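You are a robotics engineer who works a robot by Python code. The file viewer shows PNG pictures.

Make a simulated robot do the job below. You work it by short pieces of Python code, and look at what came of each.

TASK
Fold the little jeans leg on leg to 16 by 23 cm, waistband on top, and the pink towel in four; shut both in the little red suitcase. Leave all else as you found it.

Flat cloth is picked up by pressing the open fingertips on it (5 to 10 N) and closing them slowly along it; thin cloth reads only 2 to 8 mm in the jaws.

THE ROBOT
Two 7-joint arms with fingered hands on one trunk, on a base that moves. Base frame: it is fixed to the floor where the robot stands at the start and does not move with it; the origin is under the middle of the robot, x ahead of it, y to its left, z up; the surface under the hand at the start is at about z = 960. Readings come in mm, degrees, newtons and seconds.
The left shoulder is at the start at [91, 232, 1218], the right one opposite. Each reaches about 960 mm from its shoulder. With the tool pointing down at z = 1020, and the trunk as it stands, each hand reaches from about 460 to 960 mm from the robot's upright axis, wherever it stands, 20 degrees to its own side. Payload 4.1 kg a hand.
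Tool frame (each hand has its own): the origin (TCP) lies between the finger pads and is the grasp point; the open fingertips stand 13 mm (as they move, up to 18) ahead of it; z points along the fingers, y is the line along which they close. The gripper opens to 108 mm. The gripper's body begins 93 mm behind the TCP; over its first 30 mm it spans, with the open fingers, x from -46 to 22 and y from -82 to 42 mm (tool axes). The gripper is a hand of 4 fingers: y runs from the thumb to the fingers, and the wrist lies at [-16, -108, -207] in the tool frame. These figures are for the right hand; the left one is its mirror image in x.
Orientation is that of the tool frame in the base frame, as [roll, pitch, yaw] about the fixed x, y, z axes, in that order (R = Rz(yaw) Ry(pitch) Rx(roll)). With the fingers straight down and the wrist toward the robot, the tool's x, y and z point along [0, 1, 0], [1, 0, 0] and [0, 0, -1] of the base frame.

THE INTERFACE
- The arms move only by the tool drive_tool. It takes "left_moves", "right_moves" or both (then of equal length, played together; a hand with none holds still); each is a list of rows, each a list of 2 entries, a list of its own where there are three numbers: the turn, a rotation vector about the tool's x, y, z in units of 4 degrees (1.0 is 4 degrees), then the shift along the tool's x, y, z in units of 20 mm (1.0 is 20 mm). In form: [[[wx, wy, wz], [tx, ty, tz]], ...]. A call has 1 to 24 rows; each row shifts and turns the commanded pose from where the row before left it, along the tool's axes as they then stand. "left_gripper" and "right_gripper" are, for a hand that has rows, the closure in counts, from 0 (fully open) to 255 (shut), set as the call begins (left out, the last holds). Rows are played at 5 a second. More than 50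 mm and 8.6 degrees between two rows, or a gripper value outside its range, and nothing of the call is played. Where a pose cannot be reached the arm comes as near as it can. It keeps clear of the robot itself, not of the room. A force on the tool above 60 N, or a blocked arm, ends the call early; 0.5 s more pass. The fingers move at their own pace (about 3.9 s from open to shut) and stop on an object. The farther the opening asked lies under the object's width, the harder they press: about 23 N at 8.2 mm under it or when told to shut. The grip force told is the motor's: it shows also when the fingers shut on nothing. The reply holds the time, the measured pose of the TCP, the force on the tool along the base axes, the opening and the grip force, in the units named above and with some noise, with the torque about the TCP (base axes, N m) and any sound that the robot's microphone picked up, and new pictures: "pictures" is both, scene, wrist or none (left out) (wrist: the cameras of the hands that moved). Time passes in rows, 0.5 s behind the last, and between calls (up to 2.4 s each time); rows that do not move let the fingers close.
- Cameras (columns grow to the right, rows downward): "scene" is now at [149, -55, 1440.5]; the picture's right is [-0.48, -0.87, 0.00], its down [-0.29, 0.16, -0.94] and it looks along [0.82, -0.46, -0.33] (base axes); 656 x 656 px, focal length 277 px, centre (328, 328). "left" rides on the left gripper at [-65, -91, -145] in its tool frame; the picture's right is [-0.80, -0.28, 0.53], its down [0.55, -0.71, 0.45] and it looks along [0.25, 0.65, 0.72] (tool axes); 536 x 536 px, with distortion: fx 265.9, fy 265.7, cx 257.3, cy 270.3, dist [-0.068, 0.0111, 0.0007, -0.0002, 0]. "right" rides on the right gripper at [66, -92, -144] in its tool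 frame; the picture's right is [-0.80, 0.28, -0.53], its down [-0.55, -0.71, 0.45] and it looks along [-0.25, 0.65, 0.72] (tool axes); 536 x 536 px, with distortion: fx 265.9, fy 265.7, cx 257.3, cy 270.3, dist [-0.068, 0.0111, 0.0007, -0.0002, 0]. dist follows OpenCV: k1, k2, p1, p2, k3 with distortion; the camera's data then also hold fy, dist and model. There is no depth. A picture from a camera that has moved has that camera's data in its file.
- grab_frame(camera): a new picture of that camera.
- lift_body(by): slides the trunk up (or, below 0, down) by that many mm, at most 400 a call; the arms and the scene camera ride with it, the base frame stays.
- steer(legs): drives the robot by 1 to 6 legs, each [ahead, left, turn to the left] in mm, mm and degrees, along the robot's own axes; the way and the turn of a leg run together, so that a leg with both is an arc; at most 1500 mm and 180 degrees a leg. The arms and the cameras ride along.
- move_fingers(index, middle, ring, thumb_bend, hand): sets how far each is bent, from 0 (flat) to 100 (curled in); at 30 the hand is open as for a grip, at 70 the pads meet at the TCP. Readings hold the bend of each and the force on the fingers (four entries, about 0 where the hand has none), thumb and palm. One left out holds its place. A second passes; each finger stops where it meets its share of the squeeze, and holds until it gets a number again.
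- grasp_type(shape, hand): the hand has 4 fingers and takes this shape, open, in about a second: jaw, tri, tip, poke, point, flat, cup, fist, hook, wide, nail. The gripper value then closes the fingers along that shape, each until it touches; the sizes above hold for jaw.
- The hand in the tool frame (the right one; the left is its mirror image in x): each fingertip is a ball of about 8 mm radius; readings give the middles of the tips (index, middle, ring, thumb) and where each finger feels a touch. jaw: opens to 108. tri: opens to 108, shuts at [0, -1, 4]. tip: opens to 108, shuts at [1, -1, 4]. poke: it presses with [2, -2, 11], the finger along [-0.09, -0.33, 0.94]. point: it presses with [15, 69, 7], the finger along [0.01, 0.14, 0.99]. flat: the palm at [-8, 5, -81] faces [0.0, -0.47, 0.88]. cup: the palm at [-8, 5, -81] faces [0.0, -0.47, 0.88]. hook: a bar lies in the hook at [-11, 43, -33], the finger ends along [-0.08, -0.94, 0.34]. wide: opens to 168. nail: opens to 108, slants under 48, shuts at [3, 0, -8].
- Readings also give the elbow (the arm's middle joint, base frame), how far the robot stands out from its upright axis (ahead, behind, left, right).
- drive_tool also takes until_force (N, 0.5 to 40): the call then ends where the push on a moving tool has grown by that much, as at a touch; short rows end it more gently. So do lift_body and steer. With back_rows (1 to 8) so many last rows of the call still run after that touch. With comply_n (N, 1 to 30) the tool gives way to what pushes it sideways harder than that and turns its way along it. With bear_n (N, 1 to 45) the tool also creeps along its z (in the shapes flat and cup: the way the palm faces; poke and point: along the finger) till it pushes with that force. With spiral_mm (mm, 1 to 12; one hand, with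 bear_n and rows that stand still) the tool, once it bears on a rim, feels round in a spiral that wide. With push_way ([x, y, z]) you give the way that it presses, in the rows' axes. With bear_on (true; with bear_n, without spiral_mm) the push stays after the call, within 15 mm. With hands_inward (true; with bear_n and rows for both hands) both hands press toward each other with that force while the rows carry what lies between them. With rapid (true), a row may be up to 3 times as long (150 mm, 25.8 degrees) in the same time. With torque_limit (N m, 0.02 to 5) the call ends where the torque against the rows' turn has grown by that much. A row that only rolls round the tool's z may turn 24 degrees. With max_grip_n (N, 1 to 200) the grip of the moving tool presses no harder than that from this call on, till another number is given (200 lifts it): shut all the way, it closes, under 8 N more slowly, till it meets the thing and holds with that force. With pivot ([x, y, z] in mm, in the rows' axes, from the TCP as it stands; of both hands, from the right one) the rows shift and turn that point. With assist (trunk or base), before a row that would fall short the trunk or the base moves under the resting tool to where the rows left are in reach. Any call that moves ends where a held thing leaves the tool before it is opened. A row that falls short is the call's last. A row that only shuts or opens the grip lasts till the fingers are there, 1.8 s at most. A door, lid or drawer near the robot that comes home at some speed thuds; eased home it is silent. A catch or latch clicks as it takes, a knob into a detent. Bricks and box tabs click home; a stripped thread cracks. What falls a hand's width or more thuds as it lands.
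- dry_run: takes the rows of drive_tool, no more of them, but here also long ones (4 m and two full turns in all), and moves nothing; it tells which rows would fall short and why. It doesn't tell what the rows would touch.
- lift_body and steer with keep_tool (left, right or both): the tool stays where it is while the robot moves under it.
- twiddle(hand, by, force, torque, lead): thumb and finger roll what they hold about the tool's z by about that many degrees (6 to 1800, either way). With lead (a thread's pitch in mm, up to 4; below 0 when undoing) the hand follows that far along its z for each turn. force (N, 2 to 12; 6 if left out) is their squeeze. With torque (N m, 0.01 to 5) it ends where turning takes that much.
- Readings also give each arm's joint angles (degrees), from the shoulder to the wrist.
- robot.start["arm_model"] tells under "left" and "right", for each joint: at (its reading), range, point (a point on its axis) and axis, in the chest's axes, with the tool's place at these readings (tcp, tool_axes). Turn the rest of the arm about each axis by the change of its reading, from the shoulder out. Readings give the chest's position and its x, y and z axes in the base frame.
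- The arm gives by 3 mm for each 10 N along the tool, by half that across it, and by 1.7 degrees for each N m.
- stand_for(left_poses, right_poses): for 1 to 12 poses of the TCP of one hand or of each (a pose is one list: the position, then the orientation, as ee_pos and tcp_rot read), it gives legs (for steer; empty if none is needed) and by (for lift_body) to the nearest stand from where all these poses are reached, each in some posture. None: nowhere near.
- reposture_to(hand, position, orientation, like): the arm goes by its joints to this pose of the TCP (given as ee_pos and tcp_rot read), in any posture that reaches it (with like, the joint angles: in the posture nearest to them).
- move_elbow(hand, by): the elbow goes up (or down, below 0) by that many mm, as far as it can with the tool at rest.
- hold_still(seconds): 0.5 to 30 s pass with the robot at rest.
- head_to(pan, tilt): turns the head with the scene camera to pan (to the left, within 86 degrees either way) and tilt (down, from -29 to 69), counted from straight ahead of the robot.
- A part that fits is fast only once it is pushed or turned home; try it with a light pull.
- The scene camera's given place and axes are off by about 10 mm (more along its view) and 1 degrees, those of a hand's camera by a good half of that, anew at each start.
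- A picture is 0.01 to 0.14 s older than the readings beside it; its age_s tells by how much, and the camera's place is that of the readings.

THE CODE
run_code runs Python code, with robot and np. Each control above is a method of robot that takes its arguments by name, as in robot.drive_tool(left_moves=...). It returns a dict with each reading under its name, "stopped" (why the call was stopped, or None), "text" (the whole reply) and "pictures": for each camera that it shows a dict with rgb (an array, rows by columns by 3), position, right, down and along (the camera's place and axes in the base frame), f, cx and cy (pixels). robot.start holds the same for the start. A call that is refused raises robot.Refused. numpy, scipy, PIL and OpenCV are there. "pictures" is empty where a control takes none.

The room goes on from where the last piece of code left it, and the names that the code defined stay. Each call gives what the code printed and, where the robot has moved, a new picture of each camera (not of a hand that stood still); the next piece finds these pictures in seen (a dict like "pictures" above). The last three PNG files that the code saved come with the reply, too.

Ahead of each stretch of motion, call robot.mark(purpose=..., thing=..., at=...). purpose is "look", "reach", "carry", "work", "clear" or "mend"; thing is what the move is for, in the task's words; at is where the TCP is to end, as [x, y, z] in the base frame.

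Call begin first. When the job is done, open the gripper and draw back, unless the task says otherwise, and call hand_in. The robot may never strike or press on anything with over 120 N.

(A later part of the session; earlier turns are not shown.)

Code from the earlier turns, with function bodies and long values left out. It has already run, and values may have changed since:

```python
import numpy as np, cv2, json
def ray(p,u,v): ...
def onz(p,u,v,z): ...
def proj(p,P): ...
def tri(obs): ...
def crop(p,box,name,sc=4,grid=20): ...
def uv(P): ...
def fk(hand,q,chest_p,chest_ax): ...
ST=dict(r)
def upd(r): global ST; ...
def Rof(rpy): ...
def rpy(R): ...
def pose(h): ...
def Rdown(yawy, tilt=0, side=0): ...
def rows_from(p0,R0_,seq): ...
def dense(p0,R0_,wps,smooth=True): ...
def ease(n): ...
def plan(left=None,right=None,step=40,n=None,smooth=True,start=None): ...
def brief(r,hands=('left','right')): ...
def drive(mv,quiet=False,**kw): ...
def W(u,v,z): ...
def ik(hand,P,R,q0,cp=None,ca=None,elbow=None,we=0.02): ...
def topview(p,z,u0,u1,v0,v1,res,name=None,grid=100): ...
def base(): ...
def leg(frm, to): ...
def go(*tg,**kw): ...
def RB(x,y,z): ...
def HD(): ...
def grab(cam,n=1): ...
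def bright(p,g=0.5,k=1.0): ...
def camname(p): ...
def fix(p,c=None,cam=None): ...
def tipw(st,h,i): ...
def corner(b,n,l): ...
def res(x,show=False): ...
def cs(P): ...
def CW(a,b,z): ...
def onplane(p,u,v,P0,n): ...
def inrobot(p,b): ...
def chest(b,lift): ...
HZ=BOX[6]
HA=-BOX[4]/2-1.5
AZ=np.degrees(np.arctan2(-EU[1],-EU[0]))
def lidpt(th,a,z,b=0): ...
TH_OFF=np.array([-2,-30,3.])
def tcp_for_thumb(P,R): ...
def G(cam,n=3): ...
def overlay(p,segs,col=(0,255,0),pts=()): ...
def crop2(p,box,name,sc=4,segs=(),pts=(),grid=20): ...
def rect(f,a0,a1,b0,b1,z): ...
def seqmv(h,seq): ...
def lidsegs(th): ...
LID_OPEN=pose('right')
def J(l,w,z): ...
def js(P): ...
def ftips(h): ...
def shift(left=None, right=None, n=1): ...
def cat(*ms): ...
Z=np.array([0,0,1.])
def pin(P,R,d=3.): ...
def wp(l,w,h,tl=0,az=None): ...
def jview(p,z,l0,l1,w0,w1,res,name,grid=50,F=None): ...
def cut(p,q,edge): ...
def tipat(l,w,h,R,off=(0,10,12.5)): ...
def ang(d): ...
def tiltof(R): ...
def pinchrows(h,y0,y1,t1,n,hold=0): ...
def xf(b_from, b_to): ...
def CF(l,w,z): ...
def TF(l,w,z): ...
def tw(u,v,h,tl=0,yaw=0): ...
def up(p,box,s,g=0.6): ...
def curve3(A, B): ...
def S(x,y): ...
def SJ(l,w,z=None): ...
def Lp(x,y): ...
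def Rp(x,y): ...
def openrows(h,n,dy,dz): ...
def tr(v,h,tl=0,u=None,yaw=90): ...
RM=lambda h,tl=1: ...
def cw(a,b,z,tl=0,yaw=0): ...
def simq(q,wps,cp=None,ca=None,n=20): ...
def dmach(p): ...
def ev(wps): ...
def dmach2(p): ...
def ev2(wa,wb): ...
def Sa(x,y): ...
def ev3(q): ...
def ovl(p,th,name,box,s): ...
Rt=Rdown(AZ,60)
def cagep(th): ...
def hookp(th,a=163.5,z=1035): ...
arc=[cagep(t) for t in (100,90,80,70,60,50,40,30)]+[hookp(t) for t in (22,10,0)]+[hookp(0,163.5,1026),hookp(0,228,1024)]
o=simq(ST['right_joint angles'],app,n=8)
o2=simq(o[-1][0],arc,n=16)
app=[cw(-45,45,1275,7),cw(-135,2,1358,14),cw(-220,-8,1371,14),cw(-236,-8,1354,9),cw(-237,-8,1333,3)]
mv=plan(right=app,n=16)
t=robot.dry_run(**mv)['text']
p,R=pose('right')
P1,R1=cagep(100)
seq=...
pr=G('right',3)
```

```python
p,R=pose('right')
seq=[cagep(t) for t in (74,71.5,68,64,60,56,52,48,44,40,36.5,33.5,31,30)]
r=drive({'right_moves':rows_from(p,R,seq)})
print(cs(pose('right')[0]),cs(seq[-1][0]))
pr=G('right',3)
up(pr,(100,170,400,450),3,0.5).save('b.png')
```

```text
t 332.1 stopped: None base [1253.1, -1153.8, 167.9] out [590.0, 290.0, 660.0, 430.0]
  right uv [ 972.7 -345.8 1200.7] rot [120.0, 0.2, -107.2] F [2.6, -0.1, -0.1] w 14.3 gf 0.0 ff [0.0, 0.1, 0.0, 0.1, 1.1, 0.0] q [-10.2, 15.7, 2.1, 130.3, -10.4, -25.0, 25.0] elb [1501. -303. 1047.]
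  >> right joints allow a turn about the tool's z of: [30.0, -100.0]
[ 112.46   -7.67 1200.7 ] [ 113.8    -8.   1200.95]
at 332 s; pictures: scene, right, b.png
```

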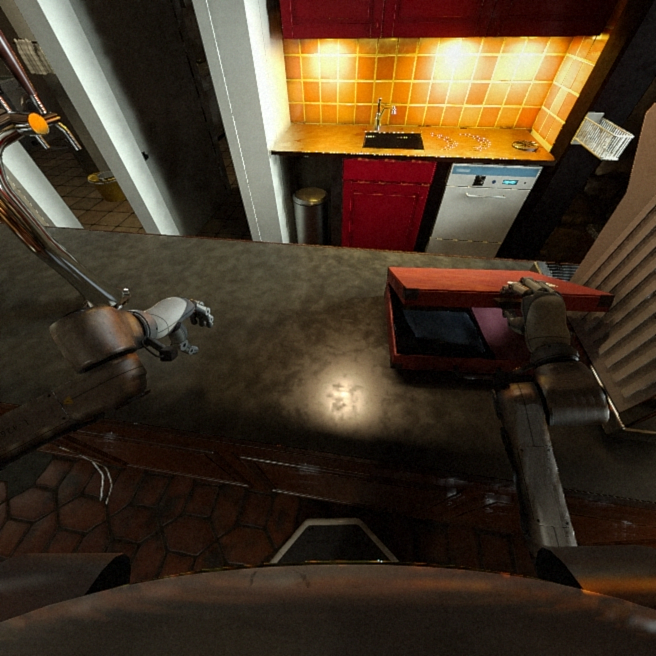

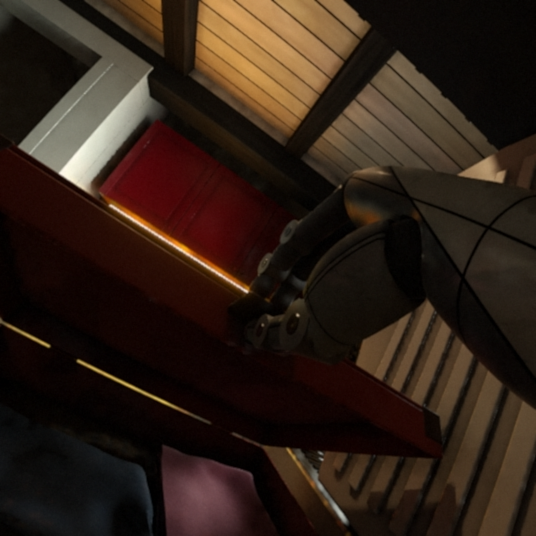

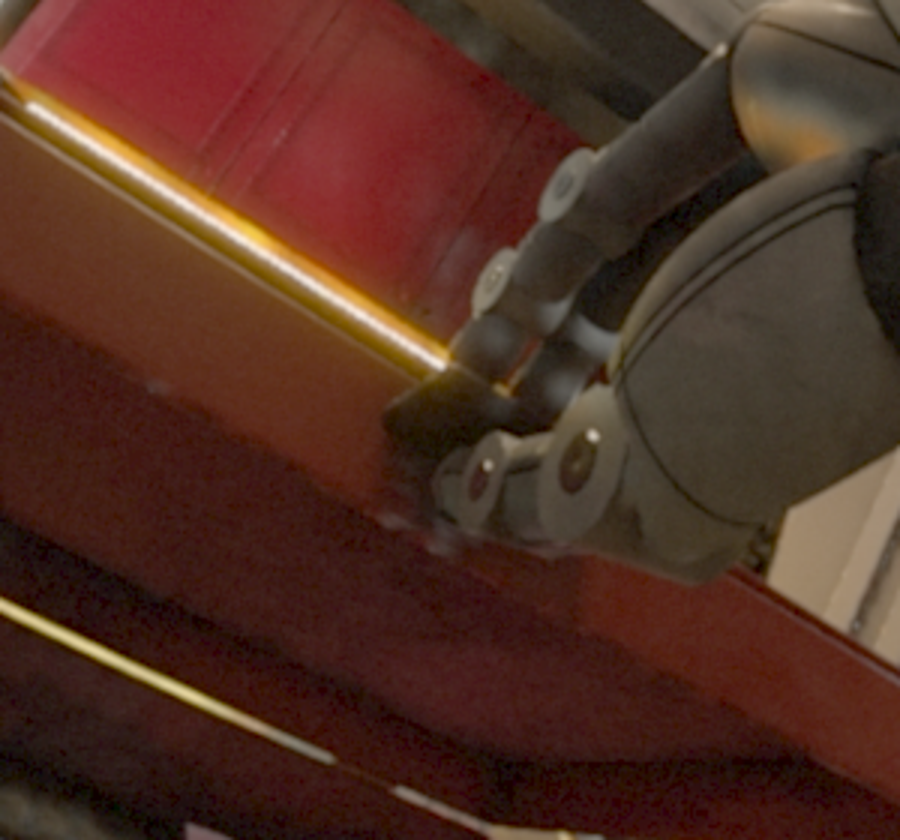

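```python
p,R=pose('right')
ths=[28,26,23.3,20.3,17.2,14.1,11.1,8.4,6.1,4.3,3.0,2.0,1.2,0.5,-0.2,-0.9,-1.5]
seq=[]
for k,t in enumerate(ths,1):
    off=np.array([0,-16-14*min(1,k/5.5),3.])
    seq.append((lidpt(t,162.5,1035,-8)-Rt@off,Rt))
r=drive({'right_moves':rows_from(p,R,seq)},right_gripper=151)
print(cs(pose('right')[0]),cs(seq[-1][0]),[cs(x).round(0) for x in ftips('right')])
print(r['text'][-600:])
pr=G('right',3);ps=G('scene',4)
up(pr,(0,100,536,500),2,0.5).save('b.png')
up(ps,(370,250,620,420),5,0.5).save('a.png')
```

```text
t 335.8 stopped: None base [1253.1, -1153.7, 167.9] out [590.0, 290.0, 660.0, 420.0]
  right uv [1010.6 -344.6 1054.5] rot [120.0, -0.4, -106.7] F [1.3, 0.9, 1.3] w 43.5 gf 0.0 ff [0.0, 0.1, 0.0, 0.0, 0.1, 0.0] q [-20.2, 6.2, 2.2, 114.2, -10.2, 2.2, 18.2] elb [1577. -359. 1047.]
  >> right joints allow a turn about the tool's z of: [20.0, -120.0]
  >> heard: click
[ 150.36   -8.85 1054.5 ] [ 150.25   -8.   1054.32] [array([ 132.,  -16., 1078.]), array([ 133.,   -0., 1078.]), array([ 136.,   20., 1080.]), array([ 162.,   -7., 1027.])]
.0, 0.1, 0.0, 0.0, 0.1, 0.0]
right_fingertips: [[7.5, 29.0, 4.3], [-8.7, 29.0, 3.8], [-29.2, 29.9, -0.3], [-2.4, -29.4, 3.3]]
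right_joint angles: [-20.2, 6.2, 2.2, 114.2, -10.2, 2.2, 18.2]
right_elbow: [1350.0, -891.0, 1047.0]
right joints allow a turn about the tool's z of: [20.0, -120.0]
trunk travel left (down, up): [-922.0, 18.0]
robot x, y, heading: [1253.1, -1153.7, 167.9]
stands out: [590.0, 290.0, 660.0, 420.0]
chest position: [1251.5, -1155.1, 1414.7]
chest axes: [[-0.9774, 0.2116, -0.0018], [-0.2116, -0.9774, -0.0007], [-0.0019, -0.0003, 1.0]]
head pan, tilt: [0.0, 49.9]
heard: click
at 336 s; pictures: scene, right, b.png, a.png
```

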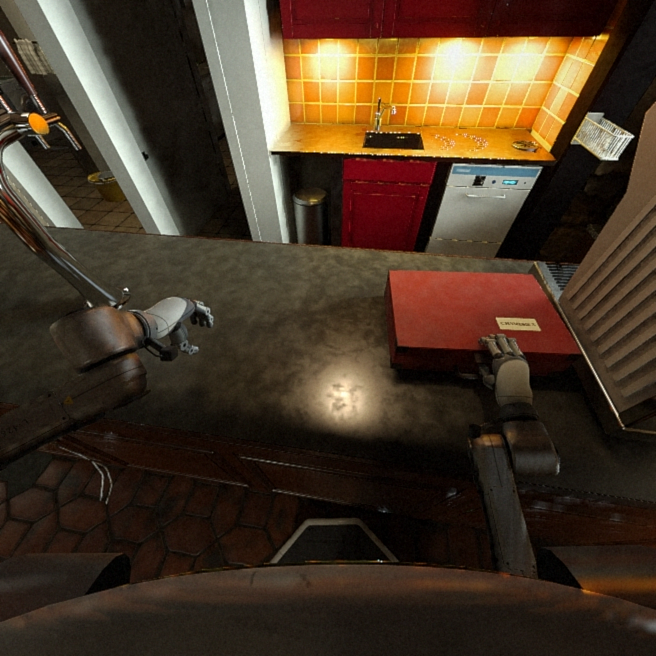

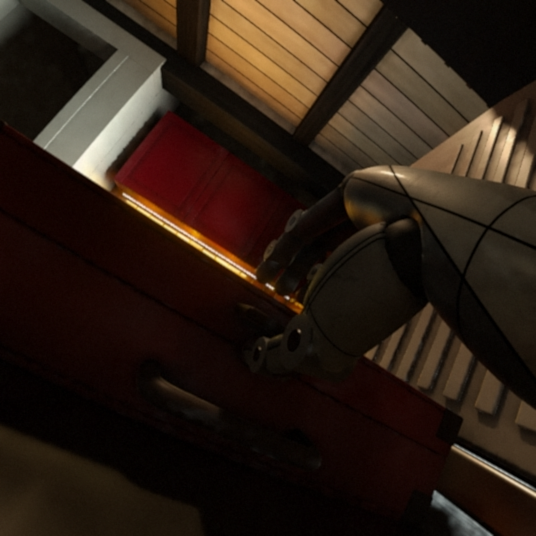

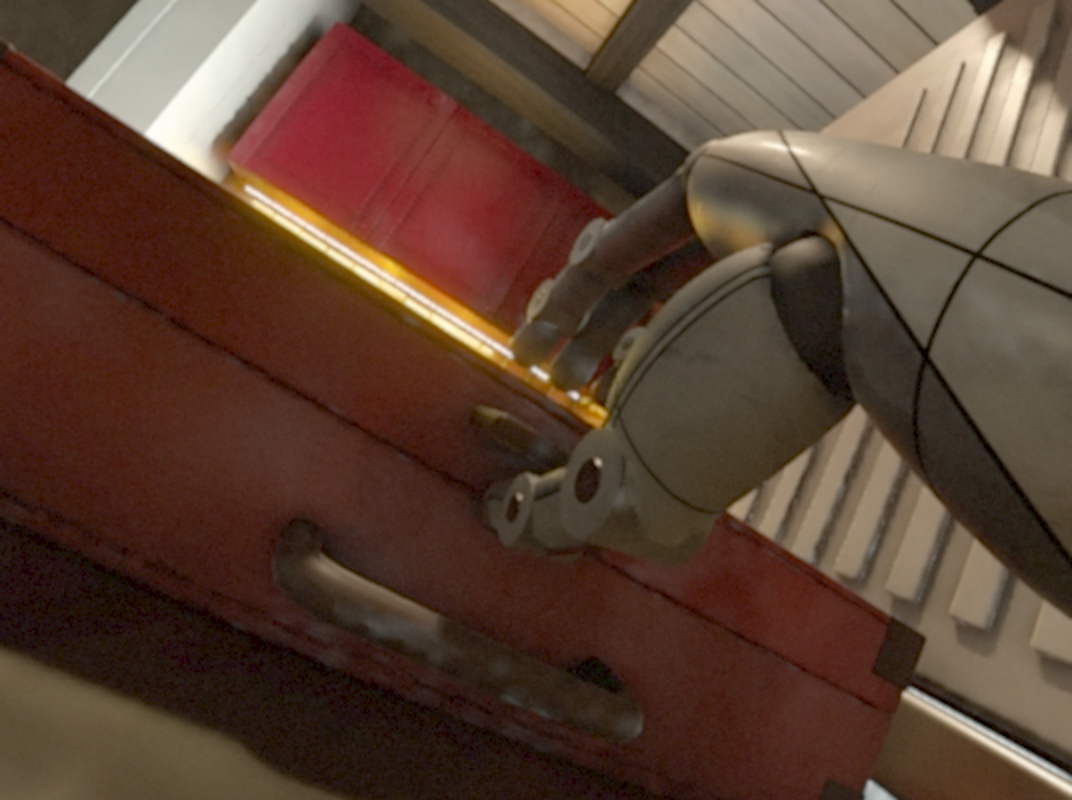

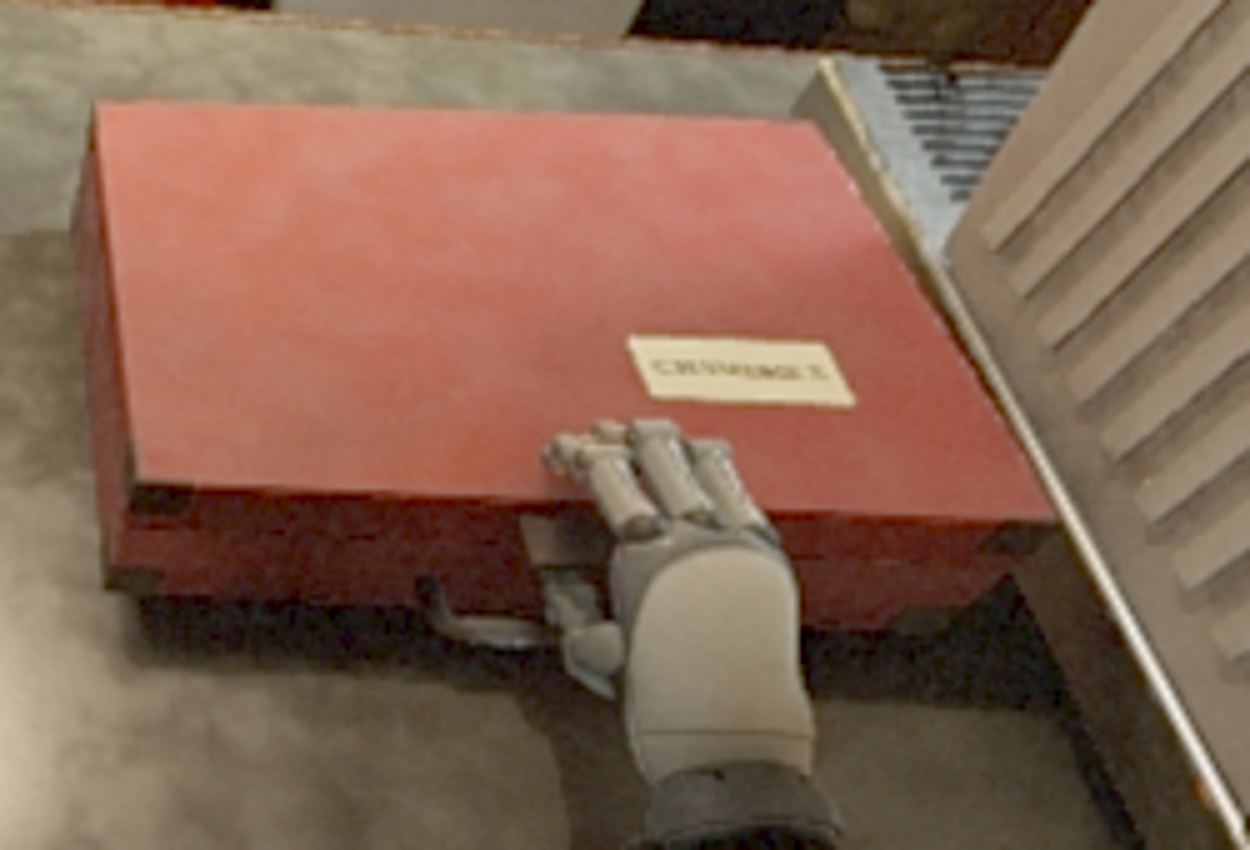

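```python
end=cw(240,-8,1105,53)
robot.mark(purpose='clear',thing='the little red suitcase',at=list(map(float,end[0])))
mv=plan(right=[cw(190,-8,1055,60),cw(222,-8,1068,59),end],n=7)
mv['left_moves']=[[[0,0,0],[0,0,0]]]*len(mv['right_moves'])
t=robot.dry_run(**mv)['text'];print(t[:300])
if 'short' not in t:
    r=drive(mv,right_gripper=0,left_gripper=0)
    pr=G('right',5);ps=G('scene',6)
    up(pr,(0,100,536,536),2,0.45).save('b.png')
    ovl(ps,0,'a.png',(370,250,620,420),5)
    print([cs(x).round(0) for x in ftips('right')])
```

```text
every row is in reach
left fingertips at the last pose, as now bent (base frame): [[653.0, -1308.0, 1140.0], [646.0, -1325.0, 1140.0], [640.0, -1342.0, 1144.0], [709.0, -1343.0, 1128.0]]
right fingertips at the last pose, as now bent (base frame): [[889.0, -705.0, 1125.0], [894.0, -689.0, 1125.0], [
t 337.6 stopped: None base [1253.1, -1153.7, 167.9] out [600.0, 290.0, 660.0, 420.0]
  right uv [1100.7 -338.4 1105. ] rot [127.2, 0.4, -107.1] F [1.4, 0.4, -0.9] w 103.4 gf 0.1 ff [0.0, 0.0, 0.0, 0.0, 0.0, 0.1] q [-33.7, 11.2, -1.2, 134.1, -12.0, -12.0, 22.8] elb [1662. -326. 1087.]
  left uv [ 1104.4 -1004.3  1137.4] rot [168.2, -0.1, -111.9] F [1.1, -0.1, 0.5] w 104.5 gf 0.0 ff [0.0, 0.0, 0.0, 0.0, 0.1, 0.0] q [11.0, 64.6, -29.9, 140.7, 21.4, -68.0, 56.1] elb [ 1513. -1231.  1247.]
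  >> left joints allow a turn about the tool's z of: [250.0, -50.0]
  >> right joints allow a turn about the tool's z of: [20.0, -110.0]
[array([ 201.,  -18., 1151.]), array([ 201.,    0., 1151.]), array([ 203.,   19., 1155.]), array([ 275.,   -2., 1056.])]
at 338 s; pictures: scene, right, left, b.png, a.png
```

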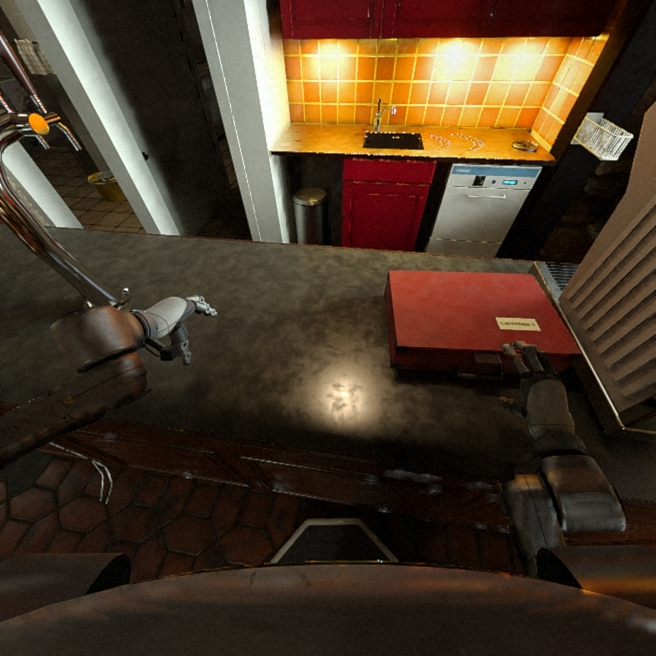

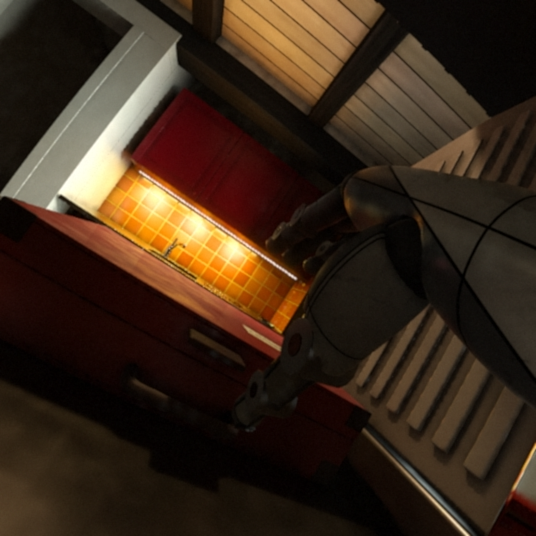

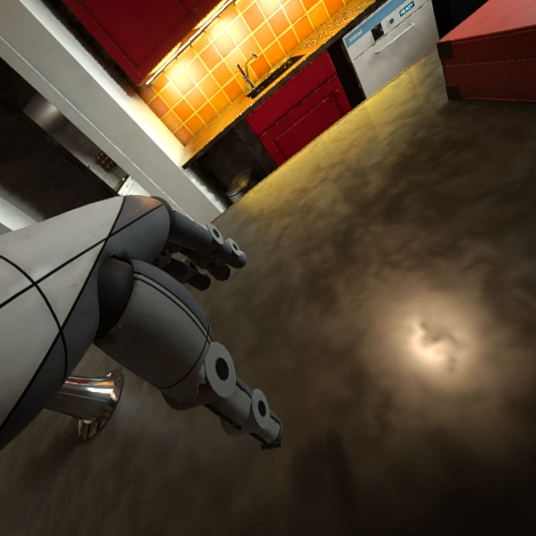

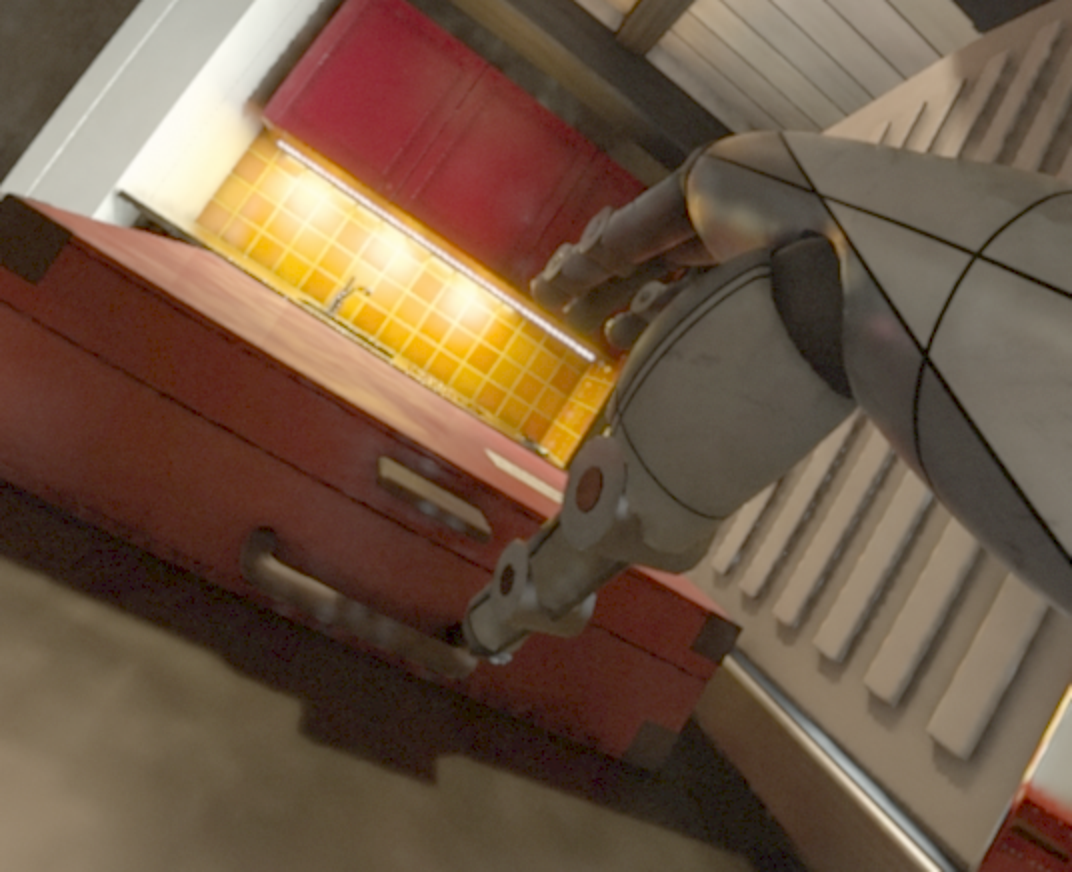

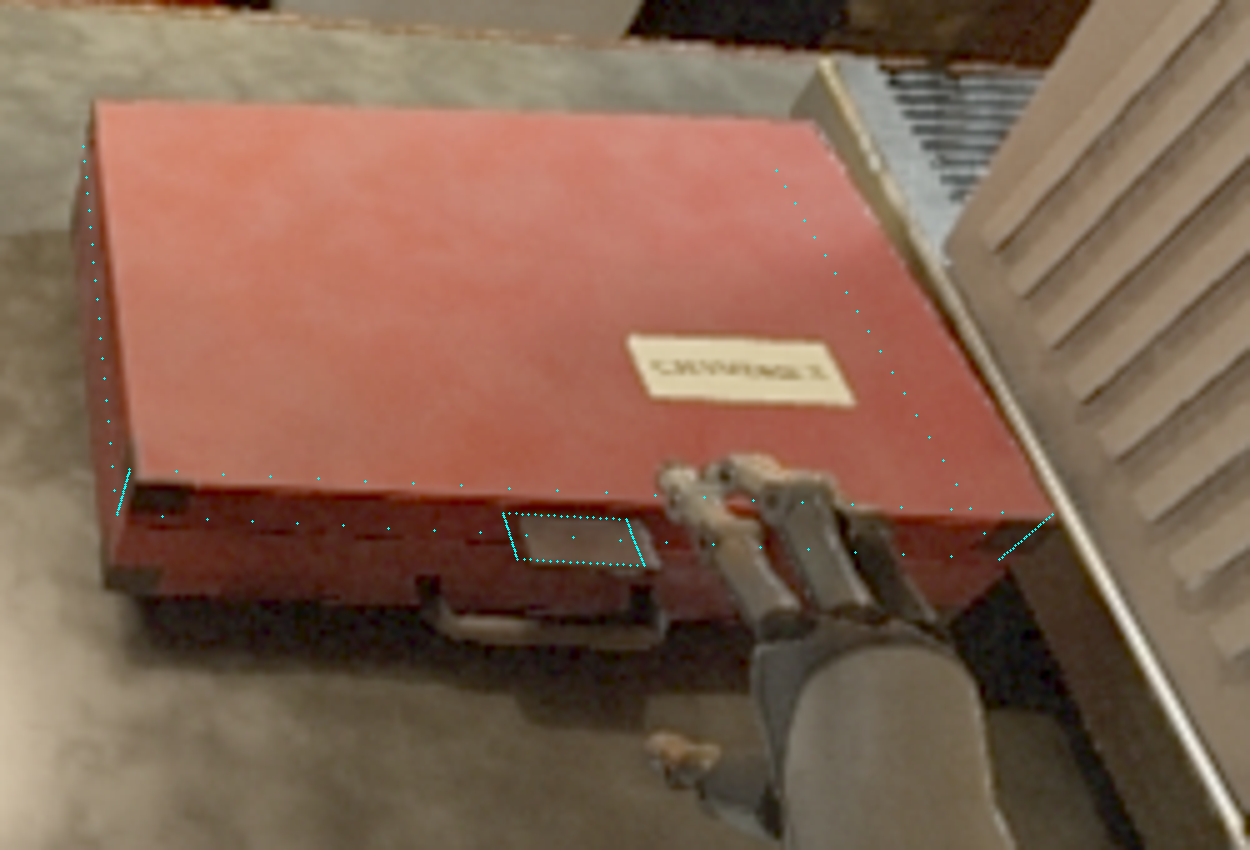

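Request:
hand_in()

```text
Handed in.
```

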